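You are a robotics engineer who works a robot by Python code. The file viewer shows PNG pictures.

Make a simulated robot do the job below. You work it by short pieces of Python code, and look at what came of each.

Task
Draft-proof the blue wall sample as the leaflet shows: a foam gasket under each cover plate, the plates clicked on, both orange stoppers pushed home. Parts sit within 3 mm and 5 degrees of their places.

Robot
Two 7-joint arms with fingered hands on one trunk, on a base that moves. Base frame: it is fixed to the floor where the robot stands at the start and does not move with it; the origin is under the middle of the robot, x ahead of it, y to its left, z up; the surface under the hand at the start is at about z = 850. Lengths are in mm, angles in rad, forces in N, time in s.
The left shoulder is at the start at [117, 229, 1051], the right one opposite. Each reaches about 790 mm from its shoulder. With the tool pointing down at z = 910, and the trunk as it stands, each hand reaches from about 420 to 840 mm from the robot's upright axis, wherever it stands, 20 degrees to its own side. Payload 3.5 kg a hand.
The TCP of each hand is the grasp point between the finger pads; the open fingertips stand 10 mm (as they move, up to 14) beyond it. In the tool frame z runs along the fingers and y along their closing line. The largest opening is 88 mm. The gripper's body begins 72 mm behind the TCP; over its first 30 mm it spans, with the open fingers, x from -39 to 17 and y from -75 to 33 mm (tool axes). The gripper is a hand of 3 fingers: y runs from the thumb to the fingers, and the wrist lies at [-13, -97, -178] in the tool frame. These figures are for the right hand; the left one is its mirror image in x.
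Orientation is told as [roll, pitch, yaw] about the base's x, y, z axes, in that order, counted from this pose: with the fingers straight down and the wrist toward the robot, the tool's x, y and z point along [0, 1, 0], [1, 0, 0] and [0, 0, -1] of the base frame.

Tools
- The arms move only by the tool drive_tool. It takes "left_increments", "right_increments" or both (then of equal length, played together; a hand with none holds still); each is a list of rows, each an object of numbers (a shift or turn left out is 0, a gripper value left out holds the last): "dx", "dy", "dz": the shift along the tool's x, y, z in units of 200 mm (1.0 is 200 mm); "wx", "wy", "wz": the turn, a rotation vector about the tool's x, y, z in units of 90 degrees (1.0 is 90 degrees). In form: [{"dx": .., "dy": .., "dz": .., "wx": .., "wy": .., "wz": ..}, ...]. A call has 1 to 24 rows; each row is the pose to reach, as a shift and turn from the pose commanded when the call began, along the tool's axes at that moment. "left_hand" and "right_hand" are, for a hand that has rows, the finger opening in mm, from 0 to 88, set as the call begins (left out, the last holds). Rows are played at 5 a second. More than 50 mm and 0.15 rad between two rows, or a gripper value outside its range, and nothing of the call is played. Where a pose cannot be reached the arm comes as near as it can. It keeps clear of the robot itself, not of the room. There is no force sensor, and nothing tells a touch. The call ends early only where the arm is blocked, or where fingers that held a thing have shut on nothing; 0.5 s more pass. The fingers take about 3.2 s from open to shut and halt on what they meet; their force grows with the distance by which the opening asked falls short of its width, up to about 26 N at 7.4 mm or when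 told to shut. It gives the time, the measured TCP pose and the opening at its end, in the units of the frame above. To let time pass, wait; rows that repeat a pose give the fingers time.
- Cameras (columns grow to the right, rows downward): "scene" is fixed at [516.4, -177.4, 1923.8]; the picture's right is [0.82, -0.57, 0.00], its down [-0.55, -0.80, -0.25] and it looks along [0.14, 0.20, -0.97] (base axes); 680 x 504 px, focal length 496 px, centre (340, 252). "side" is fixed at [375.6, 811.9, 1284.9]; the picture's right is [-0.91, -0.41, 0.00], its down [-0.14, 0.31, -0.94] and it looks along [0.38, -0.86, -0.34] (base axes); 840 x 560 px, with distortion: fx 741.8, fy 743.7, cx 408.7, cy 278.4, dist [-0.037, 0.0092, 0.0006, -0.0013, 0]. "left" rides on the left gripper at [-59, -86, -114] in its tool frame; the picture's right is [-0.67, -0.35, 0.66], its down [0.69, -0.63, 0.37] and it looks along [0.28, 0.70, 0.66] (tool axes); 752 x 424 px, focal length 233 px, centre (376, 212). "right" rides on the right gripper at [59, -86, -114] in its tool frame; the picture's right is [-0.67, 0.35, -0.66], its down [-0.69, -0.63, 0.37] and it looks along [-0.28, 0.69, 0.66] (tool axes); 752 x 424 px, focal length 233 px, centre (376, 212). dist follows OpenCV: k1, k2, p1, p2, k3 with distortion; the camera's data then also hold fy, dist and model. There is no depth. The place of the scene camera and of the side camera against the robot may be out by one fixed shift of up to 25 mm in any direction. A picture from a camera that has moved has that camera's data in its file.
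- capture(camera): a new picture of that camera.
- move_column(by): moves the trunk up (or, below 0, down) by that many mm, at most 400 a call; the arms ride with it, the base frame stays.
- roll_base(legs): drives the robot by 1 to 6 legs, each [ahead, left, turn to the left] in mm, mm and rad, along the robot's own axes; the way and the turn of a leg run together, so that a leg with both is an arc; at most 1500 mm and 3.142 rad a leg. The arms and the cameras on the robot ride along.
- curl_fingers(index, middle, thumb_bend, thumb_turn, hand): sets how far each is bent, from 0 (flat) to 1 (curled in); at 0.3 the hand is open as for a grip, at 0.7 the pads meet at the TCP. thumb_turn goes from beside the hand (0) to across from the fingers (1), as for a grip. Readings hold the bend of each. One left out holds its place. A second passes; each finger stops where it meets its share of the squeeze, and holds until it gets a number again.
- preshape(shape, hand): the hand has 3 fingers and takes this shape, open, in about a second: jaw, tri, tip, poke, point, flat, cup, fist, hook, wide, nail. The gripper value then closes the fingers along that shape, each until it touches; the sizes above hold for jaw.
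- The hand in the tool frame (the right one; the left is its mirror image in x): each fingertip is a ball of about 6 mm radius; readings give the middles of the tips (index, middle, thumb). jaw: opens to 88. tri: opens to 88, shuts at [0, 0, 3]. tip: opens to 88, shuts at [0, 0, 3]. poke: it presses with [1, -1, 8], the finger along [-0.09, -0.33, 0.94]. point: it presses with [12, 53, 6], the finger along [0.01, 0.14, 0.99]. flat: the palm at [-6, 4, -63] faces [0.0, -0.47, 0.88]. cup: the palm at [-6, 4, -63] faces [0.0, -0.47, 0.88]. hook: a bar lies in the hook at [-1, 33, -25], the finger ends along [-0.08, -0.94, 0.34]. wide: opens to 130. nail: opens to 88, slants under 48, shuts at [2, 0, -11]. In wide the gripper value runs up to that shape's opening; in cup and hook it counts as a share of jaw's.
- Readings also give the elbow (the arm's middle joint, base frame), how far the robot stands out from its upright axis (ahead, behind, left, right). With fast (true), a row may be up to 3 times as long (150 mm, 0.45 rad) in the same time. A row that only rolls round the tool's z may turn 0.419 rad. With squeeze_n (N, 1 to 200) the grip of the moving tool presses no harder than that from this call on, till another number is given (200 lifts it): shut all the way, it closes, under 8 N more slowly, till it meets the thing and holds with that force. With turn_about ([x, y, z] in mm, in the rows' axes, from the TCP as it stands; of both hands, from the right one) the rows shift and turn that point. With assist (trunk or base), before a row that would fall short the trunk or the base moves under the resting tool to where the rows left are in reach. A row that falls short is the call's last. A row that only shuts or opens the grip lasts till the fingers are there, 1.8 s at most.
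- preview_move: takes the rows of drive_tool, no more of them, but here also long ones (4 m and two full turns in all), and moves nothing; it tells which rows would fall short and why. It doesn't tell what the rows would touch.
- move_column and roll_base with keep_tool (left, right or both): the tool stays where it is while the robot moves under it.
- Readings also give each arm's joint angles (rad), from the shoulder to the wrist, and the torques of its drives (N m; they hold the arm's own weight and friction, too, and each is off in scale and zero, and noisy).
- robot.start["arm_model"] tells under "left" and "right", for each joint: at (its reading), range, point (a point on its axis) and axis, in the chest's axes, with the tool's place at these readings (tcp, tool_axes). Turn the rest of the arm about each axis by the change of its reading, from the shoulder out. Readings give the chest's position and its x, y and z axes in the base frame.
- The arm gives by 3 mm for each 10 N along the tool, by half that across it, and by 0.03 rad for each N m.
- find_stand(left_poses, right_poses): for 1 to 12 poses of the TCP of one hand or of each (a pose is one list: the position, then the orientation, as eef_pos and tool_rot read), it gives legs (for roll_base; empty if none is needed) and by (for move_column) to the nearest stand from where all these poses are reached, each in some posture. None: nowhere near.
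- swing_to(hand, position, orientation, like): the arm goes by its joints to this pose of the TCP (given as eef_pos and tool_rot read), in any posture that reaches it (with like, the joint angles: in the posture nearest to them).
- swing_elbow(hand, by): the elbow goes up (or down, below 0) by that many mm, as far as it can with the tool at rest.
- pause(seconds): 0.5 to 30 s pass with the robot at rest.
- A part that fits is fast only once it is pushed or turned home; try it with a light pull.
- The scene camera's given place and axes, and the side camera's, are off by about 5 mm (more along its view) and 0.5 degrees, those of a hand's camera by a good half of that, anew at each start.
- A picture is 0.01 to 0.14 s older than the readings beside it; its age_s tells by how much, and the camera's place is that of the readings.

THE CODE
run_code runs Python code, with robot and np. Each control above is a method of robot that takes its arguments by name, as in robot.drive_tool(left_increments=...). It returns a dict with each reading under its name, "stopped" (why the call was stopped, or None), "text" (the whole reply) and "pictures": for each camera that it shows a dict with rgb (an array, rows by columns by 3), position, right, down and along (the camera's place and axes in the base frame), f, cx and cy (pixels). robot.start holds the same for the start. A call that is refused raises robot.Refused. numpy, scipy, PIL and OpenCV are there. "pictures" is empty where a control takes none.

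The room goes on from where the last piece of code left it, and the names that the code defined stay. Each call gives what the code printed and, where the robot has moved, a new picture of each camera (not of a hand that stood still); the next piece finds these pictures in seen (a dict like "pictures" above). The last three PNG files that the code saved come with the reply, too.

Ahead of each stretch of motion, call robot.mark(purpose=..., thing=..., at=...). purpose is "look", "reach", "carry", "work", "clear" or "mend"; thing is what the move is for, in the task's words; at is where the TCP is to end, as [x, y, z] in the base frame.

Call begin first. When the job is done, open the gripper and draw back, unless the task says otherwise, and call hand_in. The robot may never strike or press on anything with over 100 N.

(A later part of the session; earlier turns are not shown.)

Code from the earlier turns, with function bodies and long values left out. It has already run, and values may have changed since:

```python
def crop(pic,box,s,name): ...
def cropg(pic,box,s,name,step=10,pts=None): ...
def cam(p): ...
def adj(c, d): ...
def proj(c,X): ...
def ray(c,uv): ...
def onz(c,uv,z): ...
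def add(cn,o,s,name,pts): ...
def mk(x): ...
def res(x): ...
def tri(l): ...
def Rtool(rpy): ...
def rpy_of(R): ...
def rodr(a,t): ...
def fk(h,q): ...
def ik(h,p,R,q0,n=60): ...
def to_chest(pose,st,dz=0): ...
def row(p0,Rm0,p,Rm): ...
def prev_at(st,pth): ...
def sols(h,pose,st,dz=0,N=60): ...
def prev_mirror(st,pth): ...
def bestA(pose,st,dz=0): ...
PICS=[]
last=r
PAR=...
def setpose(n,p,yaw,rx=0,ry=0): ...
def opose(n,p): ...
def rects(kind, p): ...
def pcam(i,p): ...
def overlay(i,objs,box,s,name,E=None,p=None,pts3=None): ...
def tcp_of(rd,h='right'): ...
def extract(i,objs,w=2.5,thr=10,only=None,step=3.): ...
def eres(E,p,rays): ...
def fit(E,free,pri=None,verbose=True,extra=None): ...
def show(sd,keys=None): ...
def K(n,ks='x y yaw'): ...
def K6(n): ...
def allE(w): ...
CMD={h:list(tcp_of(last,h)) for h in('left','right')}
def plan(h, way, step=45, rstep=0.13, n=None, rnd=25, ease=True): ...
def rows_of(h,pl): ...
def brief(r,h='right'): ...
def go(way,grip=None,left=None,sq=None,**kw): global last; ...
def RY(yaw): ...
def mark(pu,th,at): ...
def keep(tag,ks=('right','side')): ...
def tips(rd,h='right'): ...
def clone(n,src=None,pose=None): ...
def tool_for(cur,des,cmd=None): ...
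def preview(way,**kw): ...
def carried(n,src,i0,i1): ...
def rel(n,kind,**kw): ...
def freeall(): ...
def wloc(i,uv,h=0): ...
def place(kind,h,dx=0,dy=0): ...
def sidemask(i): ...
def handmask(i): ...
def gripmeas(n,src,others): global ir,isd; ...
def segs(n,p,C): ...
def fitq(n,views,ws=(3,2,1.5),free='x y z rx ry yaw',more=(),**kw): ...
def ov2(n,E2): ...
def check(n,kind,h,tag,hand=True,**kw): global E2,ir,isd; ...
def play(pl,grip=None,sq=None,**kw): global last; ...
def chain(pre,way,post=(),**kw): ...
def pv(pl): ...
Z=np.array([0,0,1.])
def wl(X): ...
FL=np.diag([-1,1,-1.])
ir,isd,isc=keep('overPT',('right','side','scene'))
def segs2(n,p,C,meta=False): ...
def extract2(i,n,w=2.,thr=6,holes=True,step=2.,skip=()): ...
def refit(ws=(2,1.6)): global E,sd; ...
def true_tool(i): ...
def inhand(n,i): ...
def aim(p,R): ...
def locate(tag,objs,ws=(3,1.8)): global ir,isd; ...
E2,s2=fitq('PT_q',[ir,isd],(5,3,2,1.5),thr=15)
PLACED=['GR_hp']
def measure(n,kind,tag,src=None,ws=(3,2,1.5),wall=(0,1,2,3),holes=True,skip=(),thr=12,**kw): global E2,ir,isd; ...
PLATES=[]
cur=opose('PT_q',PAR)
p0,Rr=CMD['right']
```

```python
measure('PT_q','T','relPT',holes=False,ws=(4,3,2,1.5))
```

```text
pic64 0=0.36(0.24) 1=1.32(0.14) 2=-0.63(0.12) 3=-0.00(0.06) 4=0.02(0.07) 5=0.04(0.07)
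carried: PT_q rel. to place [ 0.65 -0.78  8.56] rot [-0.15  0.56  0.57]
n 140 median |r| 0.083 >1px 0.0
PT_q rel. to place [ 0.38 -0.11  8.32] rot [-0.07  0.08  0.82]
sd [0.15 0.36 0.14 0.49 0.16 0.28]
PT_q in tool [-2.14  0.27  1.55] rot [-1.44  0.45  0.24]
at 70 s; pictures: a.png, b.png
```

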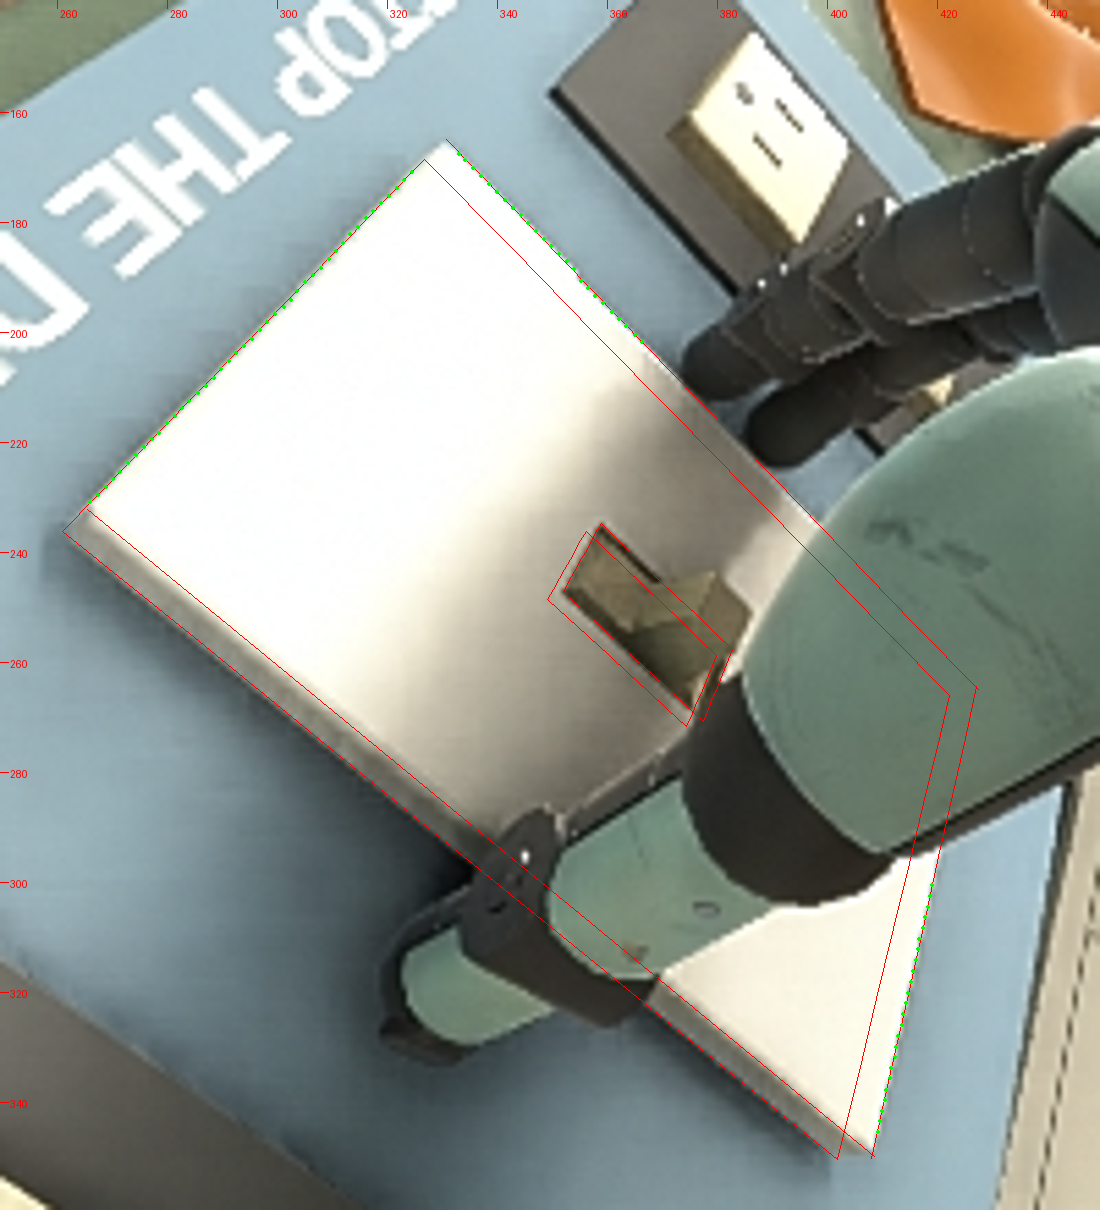

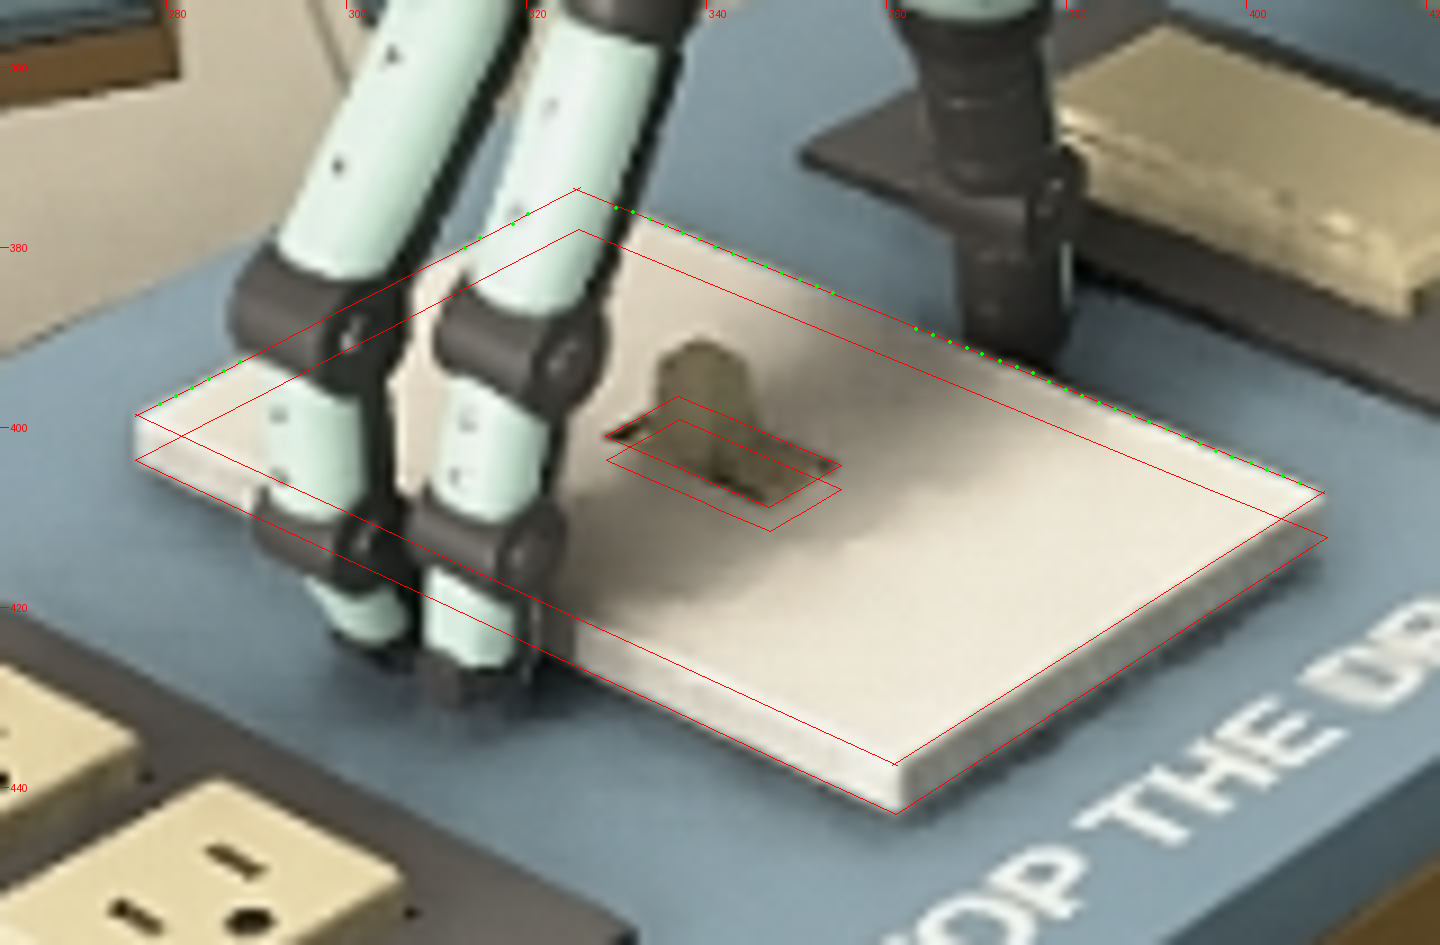

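```python
def force(r1,r0):
    q=np.array(r1['right_joint angles']); pp,RR,ps,ax=fk('right',q); A=np.array(r1['chest axes']).T
    J=np.cross(ax,pp-ps)@A.T; dt=np.array(r1['right_joint torques'])-np.array(r0['right_joint torques'])
    w=np.array([1,1,1,1,2,2,2]); F=np.linalg.lstsq(J*w[:,None],-dt*w,rcond=None)[0]; print('force on hand',F); return F
def over(kind,h,dx=0,dy=0):
    t,R=place(kind,h,dx,dy); return aim(t,R@FL)
mark('work','cover plate for the toggle switch',place('T',15)[0])
r=play([over('T',17,-1),over('T',23,-1)])
r0=play([over('T',23,-1)],grip=42,sq=200)
r=play([over('T',h,-1) for h in (20,17.5,15,12.5,11.5)]); force(r,r0)
```

```text
t 71.3 stopped None pos [686.4 256.9 920.5] rpy [-0.52 -0.29 74.2 ] err [-1.46  0.5   0.42] [ 0.11 -0.45 -0.06] w 75.1 tips [[5.0, 43.3, 2.7], [-9.1, 43.6, 2.7], [0.7, -45.5, 1.7]] 
   q [2.297, 0.887, -1.798, 1.827, 1.981, -0.698, 0.504] tau [12.45, 2.72, 5.81, -2.4, -0.03, 0.21, 0.02] elbow [617.1, -111.8, 1183.8] chest [241.2, 125.2, 1031.3]
t 72.0 stopped None pos [688.1 258.2 933. ] rpy [ 0.11  1.2  73.68] err [-0.78  1.3  -0.21] [ 0.08 -0.15  0.  ] w 50.7 tips [[5.0, 31.4, 3.1], [-9.7, 32.0, 2.8], [0.3, -31.0, 1.8]] 
   q [2.309, 0.88, -1.773, 1.789, 2.068, -0.764, 0.478] tau [12.9, 2.65, 5.78, -2.54, -0.01, 0.23, 0.02] elbow [613.9, -109.6, 1186.0] chest [241.1, 125.4, 1031.3]
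t 73.4 stopped None pos [690.3 257.6 934.6] rpy [ 0.63  2.64 73.28] err [ 0.22 -0.07 -0.22] [0.08 0.03 0.16] w 41.3 tips [[5.1, 27.5, 2.5], [-8.7, 27.3, 3.1], [0.3, -26.6, 1.9]] 
   q [2.307, 0.869, -1.766, 1.763, 2.112, -0.806, 0.473] tau [12.89, 3.68, 5.48, -2.24, -0.07, 0.29, 0.06] elbow [616.4, -109.0, 1188.9] chest [241.3, 125.4, 1031.3]
force on hand [ 0.  0. -0.]
at 73 s; pictures: scene, right, side
```

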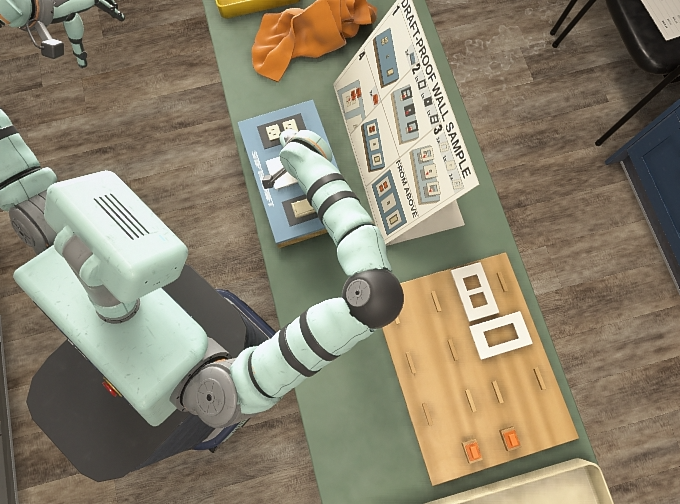

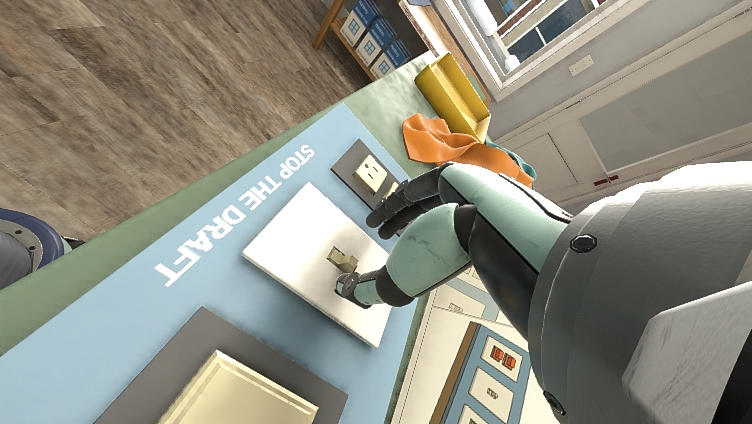

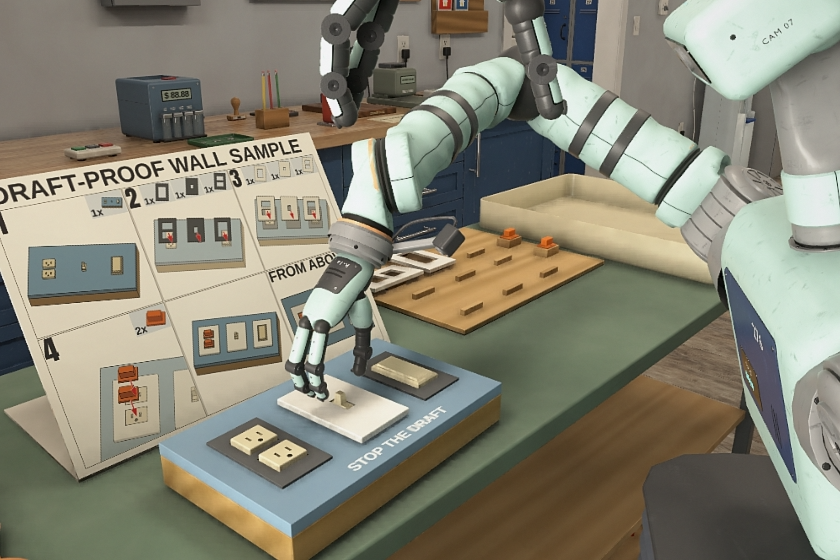

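```python
def remeasure(n,kind,tag,**kw):
    global ir,isd,E2
    ir,isd=keep(tag); ob=['W']+list(PLACED); on={'W':[0,1,2,3],**{k:[0,1,3] for k in PLACED}}
    for w in (3,1.8): s1=fit(extract(ir,ob,w,only=on)+[e for m in PLATES for e in extract2(ir,m,w,thr=12,holes=False)],K6(f'pic{ir}'),pri={f'pic{ir}.{j}':(0,.8) for j in range(3)},verbose=False)
    E2,s2=fitq(n,[ir,isd],(3,2,1.5),holes=False,thr=12); rel(n,kind,**kw); inhand(n,ir); ov2(n,E2)
remeasure('PT_q','T','pressPT')
```

```text
n 164 median |r| 0.05 >1px 0.0
PT_q rel. to place [0.21 0.03 8.4 ] rot [-0.06  0.01  0.99]
PT_q in tool [-0.22 -1.08 29.03] rot [ 2.54 -0.63  1.86]
at 73 s; pictures: a.png, b.png
```

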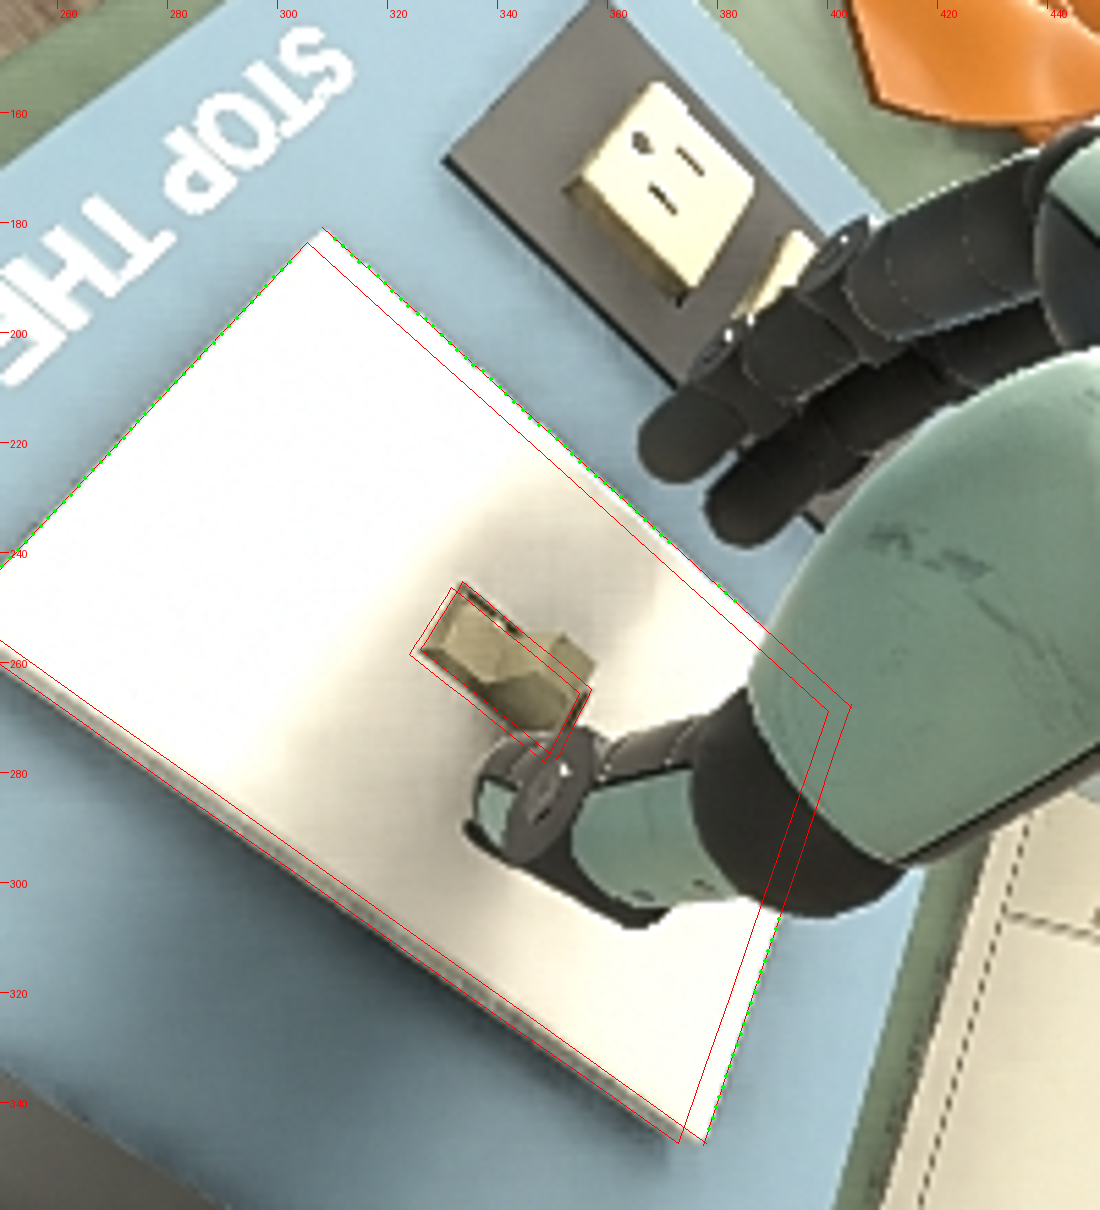

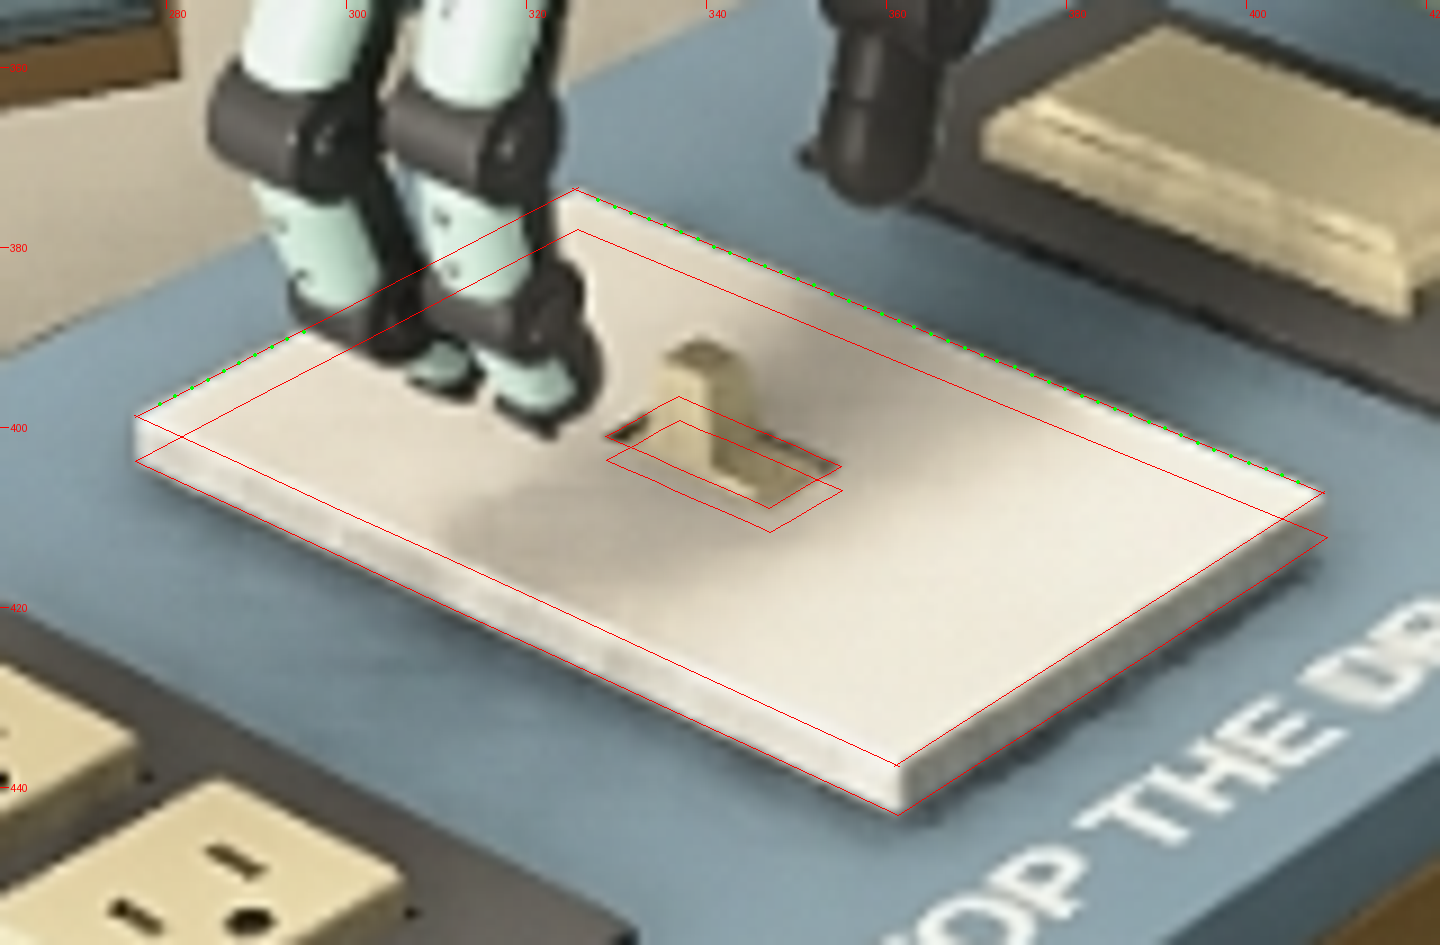

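```python
CMDAT={ir:list(CMD['right'])}
_keep=keep
def keep(tag,ks=('right','side')):
    o=_keep(tag,ks); CMDAT[o[0]]=list(CMD['right']); return o
def tool_for(cur,des,cmd=None):
    cmd=cmd or CMDAT[ir]; dR=des[1]@cur[1].T
    return des[0]+dR@(cmd[0]-cur[0]),dR@cmd[1]
def force(r1,r0):
    q=np.array(r1['right_joint angles']); pp,RR,ps,ax=fk('right',q); A=np.array(r1['chest axes']).T
    J=np.cross(ax,pp-ps)@A.T/1000; dt=np.array(r1['right_joint torques'])-np.array(r0['right_joint torques'])
    w=np.array([1,1,1,1,2,2,2]); F=np.linalg.lstsq(J*w[:,None],-dt*w,rcond=None)[0]; print('force on hand',F); return F
r0=last
pl=[over('T',h,-1) for h in (29,22,19,16.5,14,11.5)]; print([p[0] for p in pl])
r=play(pl); force(r,r0)
```

```text
[array([688.15, 255.67, 926.45]), array([688.15, 255.67, 919.45]), array([688.15, 255.67, 916.45]), array([688.15, 255.67, 913.95]), array([688.15, 255.67, 911.45]), array([688.15, 255.67, 908.95])]
t 75.1 stopped None pos [688.3 256.7 914.9] rpy [-0.29 -0.06 73.63] err [0.15 1.03 5.95] [ 0.05 -0.34 -0.37] w 42.1 tips [[4.9, 25.8, 3.3], [-8.7, 27.3, 3.1], [0.3, -28.0, 2.4]] 
   q [2.297, 0.878, -1.82, 1.824, 1.972, -0.674, 0.508] tau [7.25, -0.17, 1.39, 0.13, 0.15, -0.77, -0.09] elbow [616.4, -112.4, 1181.2] chest [240.0, 125.7, 1030.9]
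force on hand [ 0.66 -1.96 14.13]
at 75 s; pictures: scene, right, side
```

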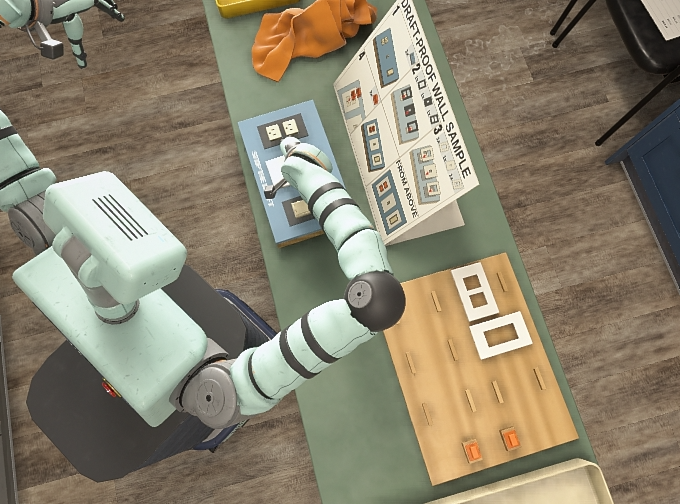

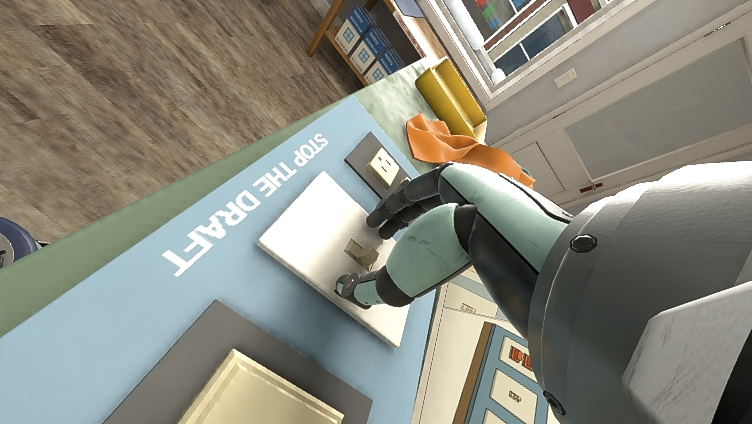

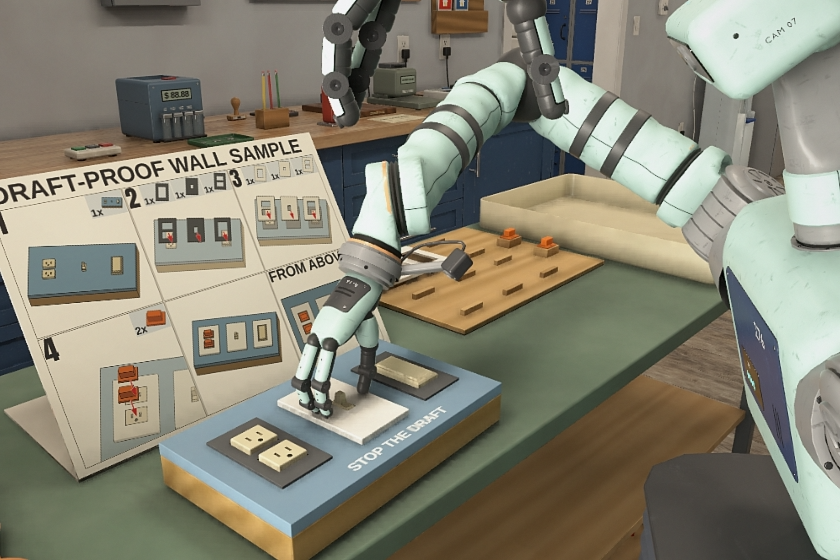

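```python
remeasure('PT_q','T','pressPT')
```

```text
n 138 median |r| 0.075 >1px 0.0
PT_q rel. to place [0.03 0.05 7.15] rot [0.09 0.07 1.  ]
PT_q in tool [-1.71  0.48 10.19] rot [-0.    0.24  1.47]
at 75 s; pictures: a.png, b.png
```

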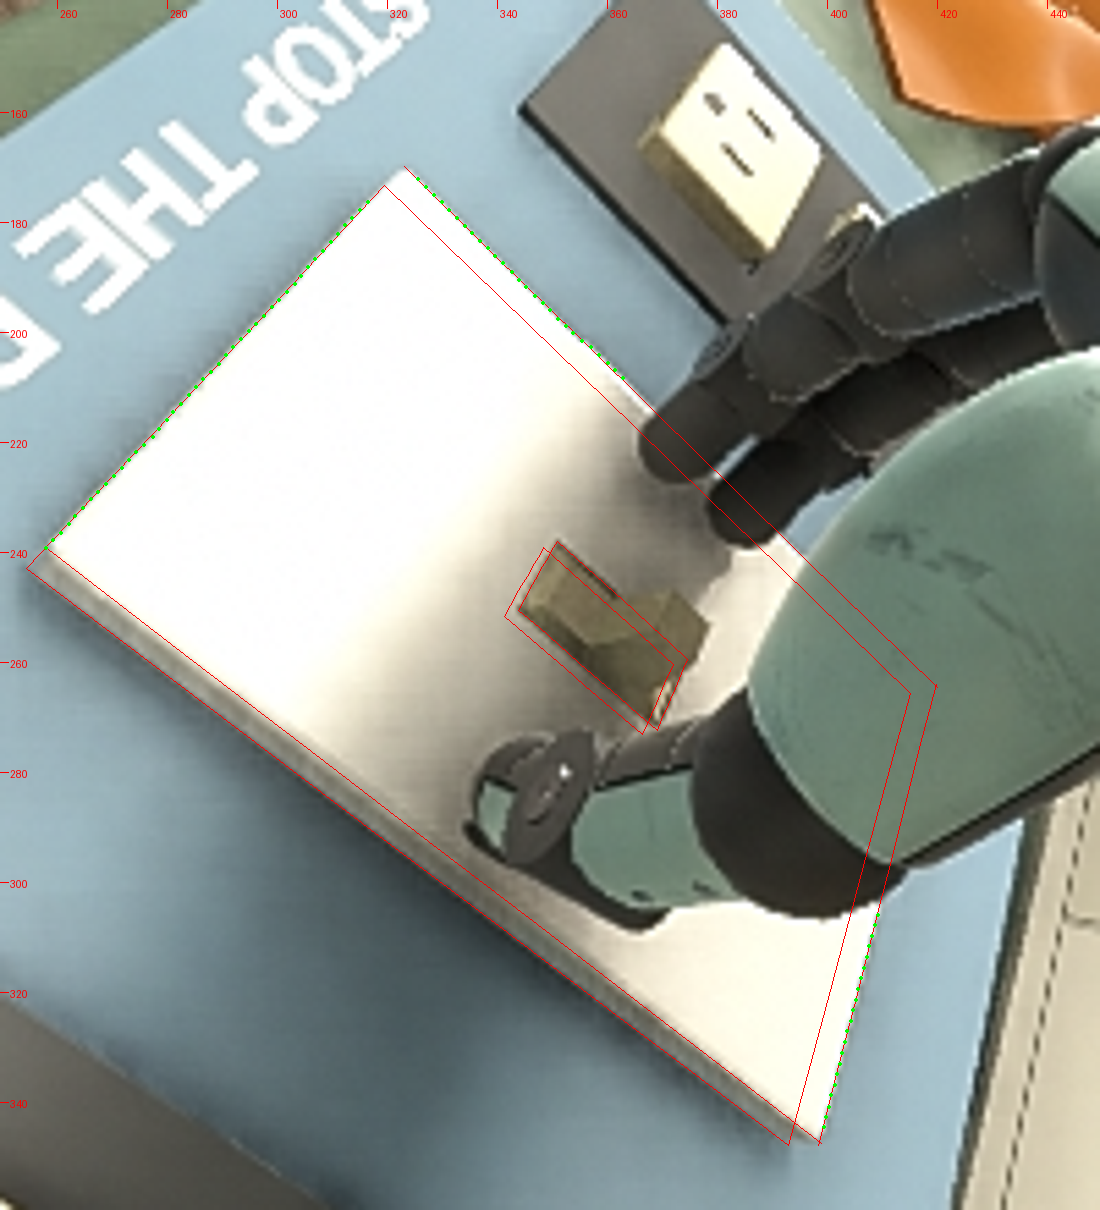

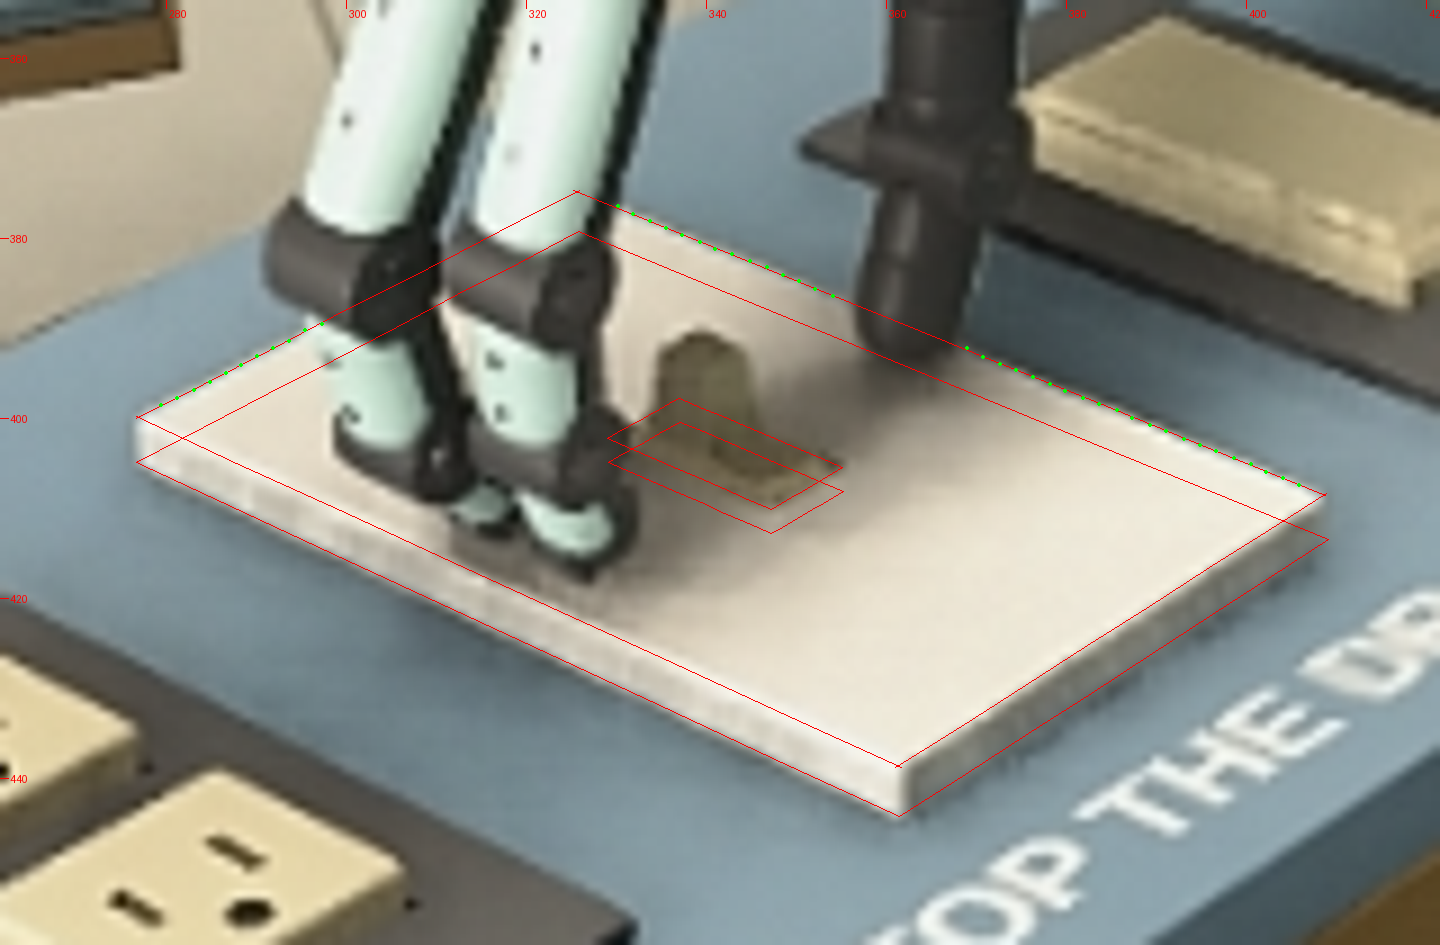

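```python
p0,Rr=CMD['right']
r=play([(p0-2.5*Z,Rr),(p0-5.5*Z,Rr)]); force(r,r0)
```

```text
t 76.0 stopped None pos [688.  257.  915.3] rpy [-0.11 -0.11 73.97] err [-0.15  1.33 11.85] [ 0.15 -0.19 -0.02] w 40.9 tips [[4.7, 26.5, 4.1], [-10.0, 25.3, 3.2], [-0.2, -27.7, 3.1]] 
   q [2.286, 0.878, -1.813, 1.815, 1.983, -0.677, 0.49] tau [1.33, -3.06, -4.0, 2.64, 0.14, -1.89, -0.29] elbow [619.9, -112.0, 1180.9] chest [238.3, 124.6, 1031.2]
force on hand [ 0.57 -2.03 28.55]
at 76 s; pictures: scene, side
```

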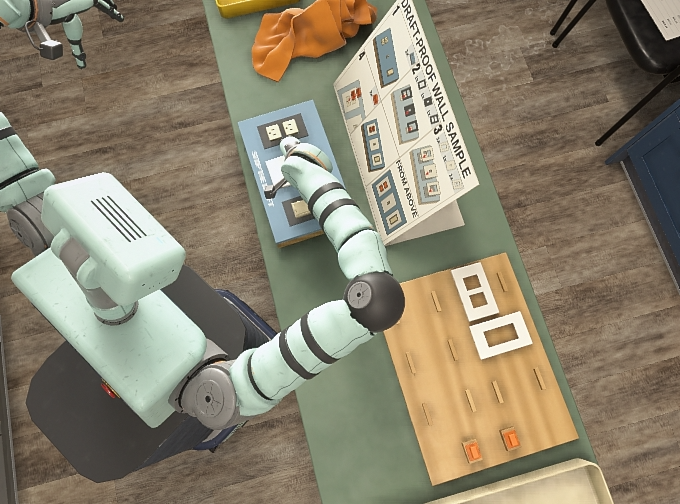

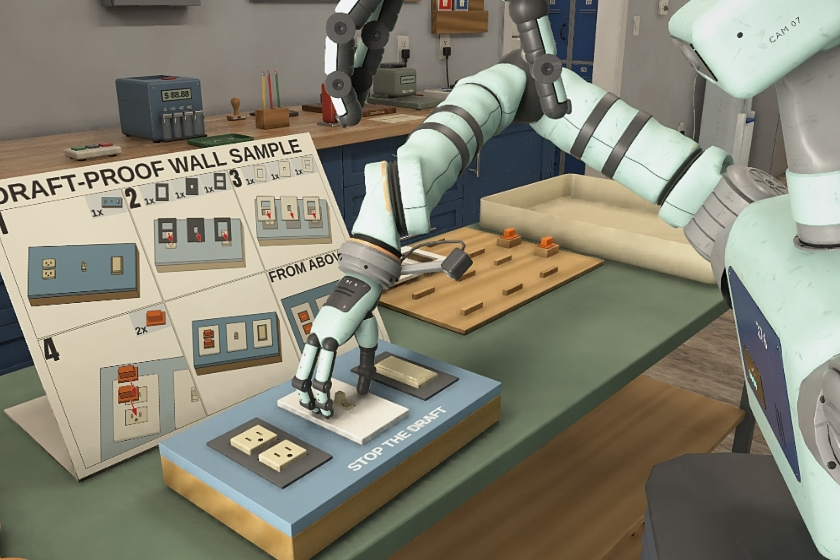

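```python
remeasure('PT_q','T','pressPT2')
```

```text
n 138 median |r| 0.068 >1px 0.0
PT_q rel. to place [0.08 0.1  7.09] rot [-0.11  0.07  0.81]
PT_q in tool [-2.11 -0.01 10.69] rot [-0.3   0.22  0.98]
at 76 s; pictures: a.png, b.png
```

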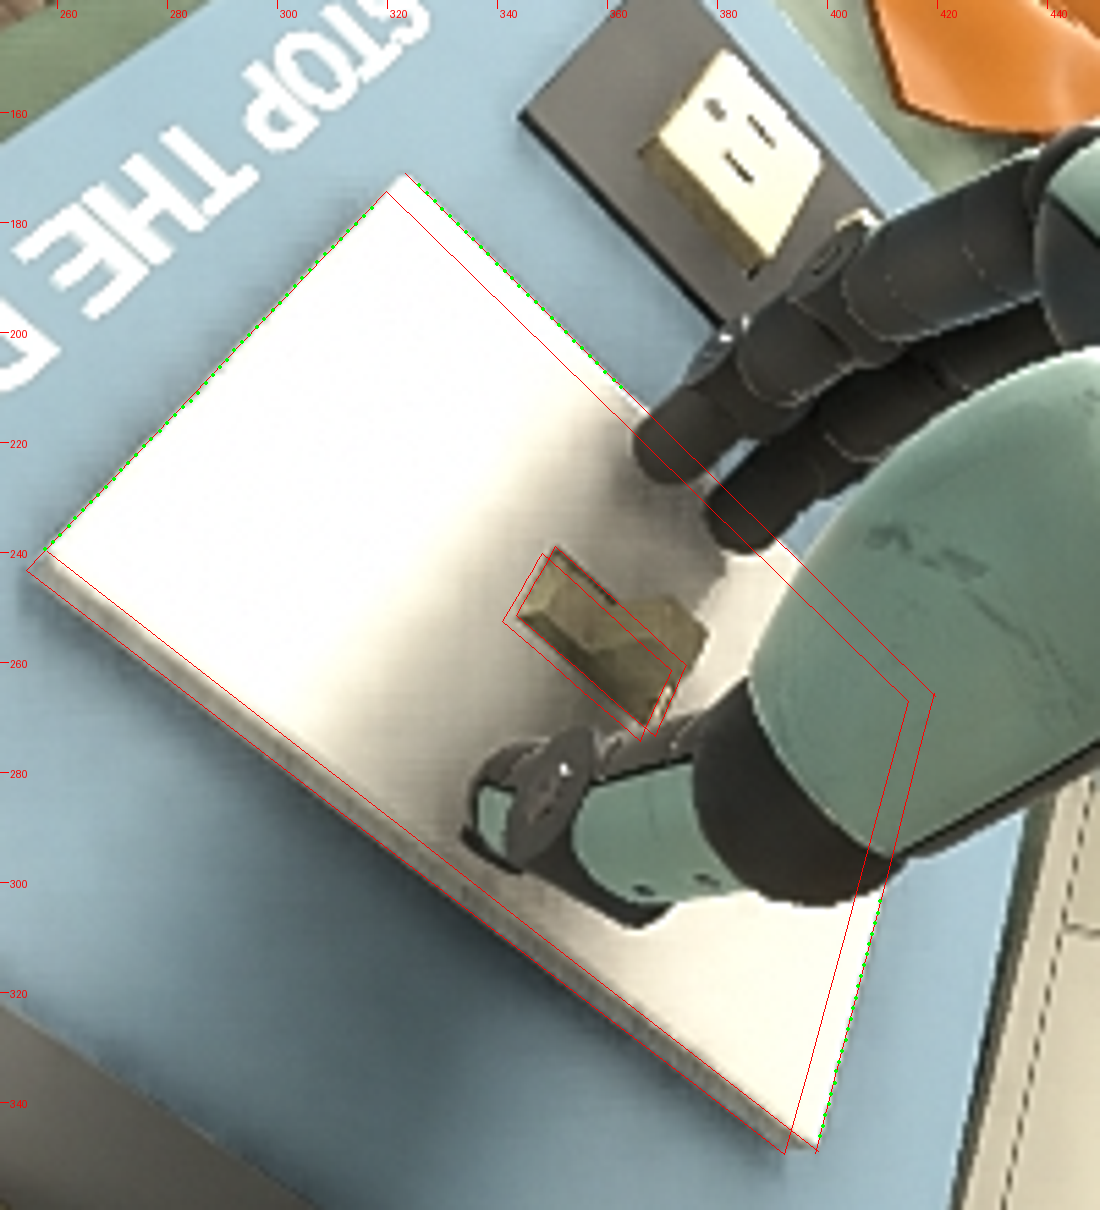

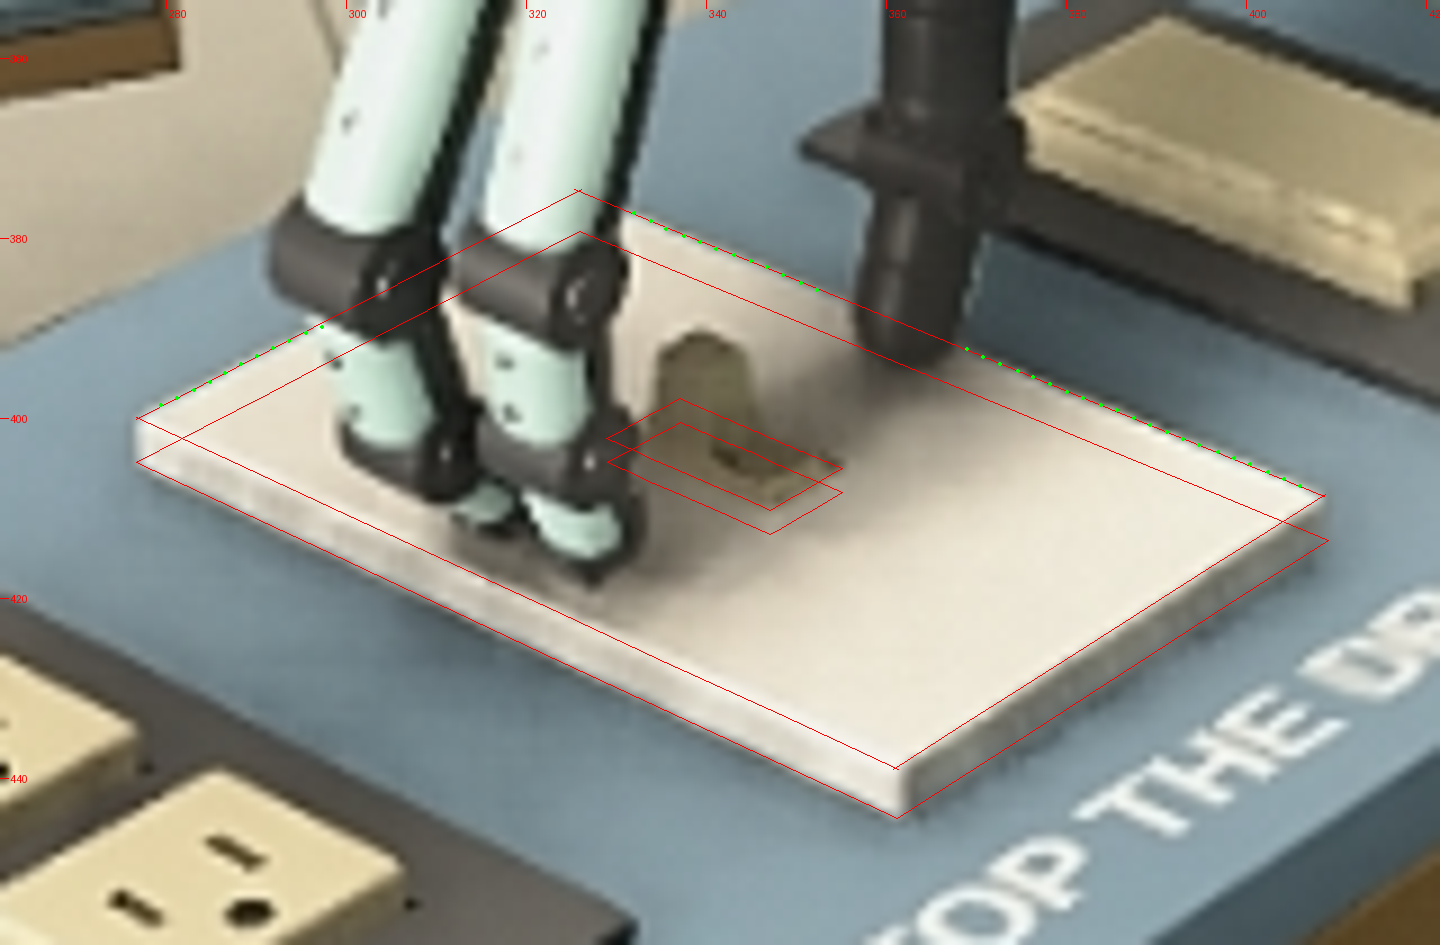

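```python
def aim(p,R,i=None):
    i=IFREE if i is None else i
    return tool_for(true_tool(i),(np.array(p,float),R),CMDAT[i])
IFREE=ir-4; print(PICS[IFREE][0],CMDAT[IFREE][0]-true_tool(IFREE)[0])
r=play([over('T',15,-1),over('T',22,-1)])
hi=CMD['right']
r0=play([hi,over('T',16,-1),over('T',12,-1),over('T',10.4,-1)],grip=78)
```

```text
pressPT [-0.37 -0.08  0.34]
t 76.9 stopped None pos [687.8 255.1 919.8] rpy [-0.17  0.   74.14] err [-0.35 -0.57  0.35] [ 0.03 -0.22  0.15] w 42.8 tips [[4.4, 28.3, 3.1], [-9.3, 26.7, 3.1], [-0.7, -28.9, 3.0]] 
   q [2.299, 0.888, -1.803, 1.826, 1.998, -0.696, 0.49] tau [12.67, 3.35, 5.33, -2.19, -0.17, 0.36, 0.04] elbow [617.6, -115.2, 1183.0] chest [241.1, 125.4, 1030.7]
t 78.4 stopped None pos [687.3 254.3 907.4] rpy [-0.11  0.   74.14] err [-0.85 -1.37 -0.45] [ 0.04 -0.16  0.15] w 80.1 tips [[5.2, 45.5, 3.9], [-9.0, 45.0, 2.8], [-0.2, -45.9, 3.3]] 
   q [2.281, 0.881, -1.817, 1.833, 1.951, -0.67, 0.508] tau [13.08, 3.48, 5.38, -1.8, -0.13, 0.31, 0.06] elbow [620.3, -114.3, 1179.5] chest [241.2, 125.5, 1030.9]
at 78 s; pictures: scene, right, side
```

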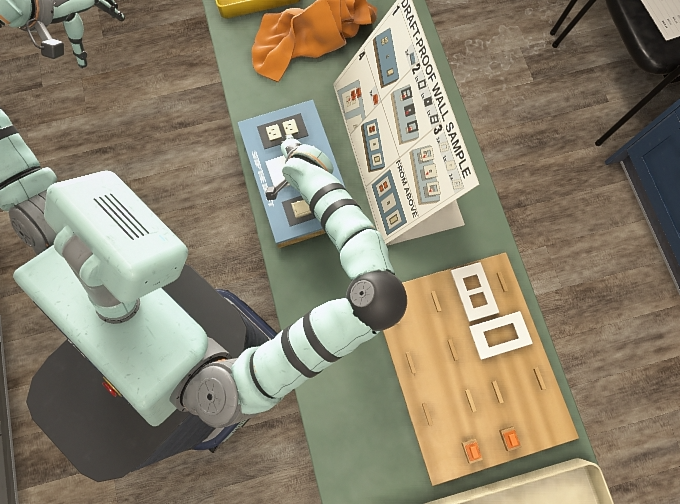

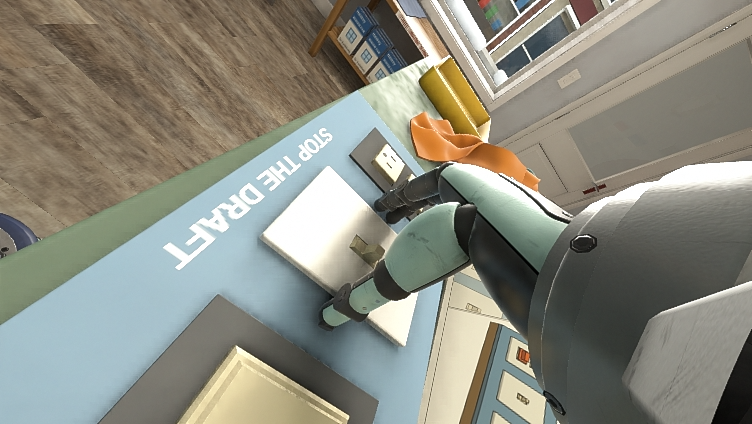

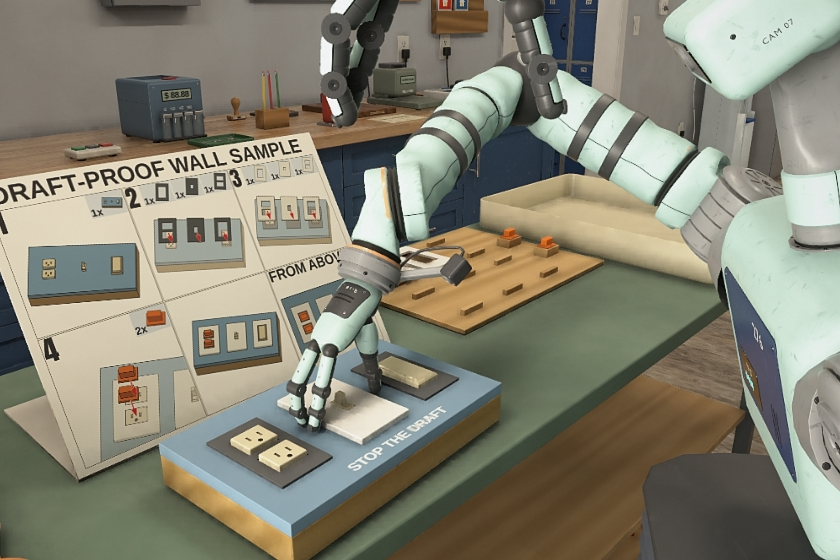

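```python
remeasure('PT_q','T','prepullPT')
```

```text
n 143 median |r| 0.054 >1px 0.0
PT_q rel. to place [-0.1   0.15  7.22] rot [0.09 0.04 1.04]
PT_q in tool [-1.05  1.07  3.81] rot [0.07 0.23 1.01]
at 78 s; pictures: a.png, b.png
```

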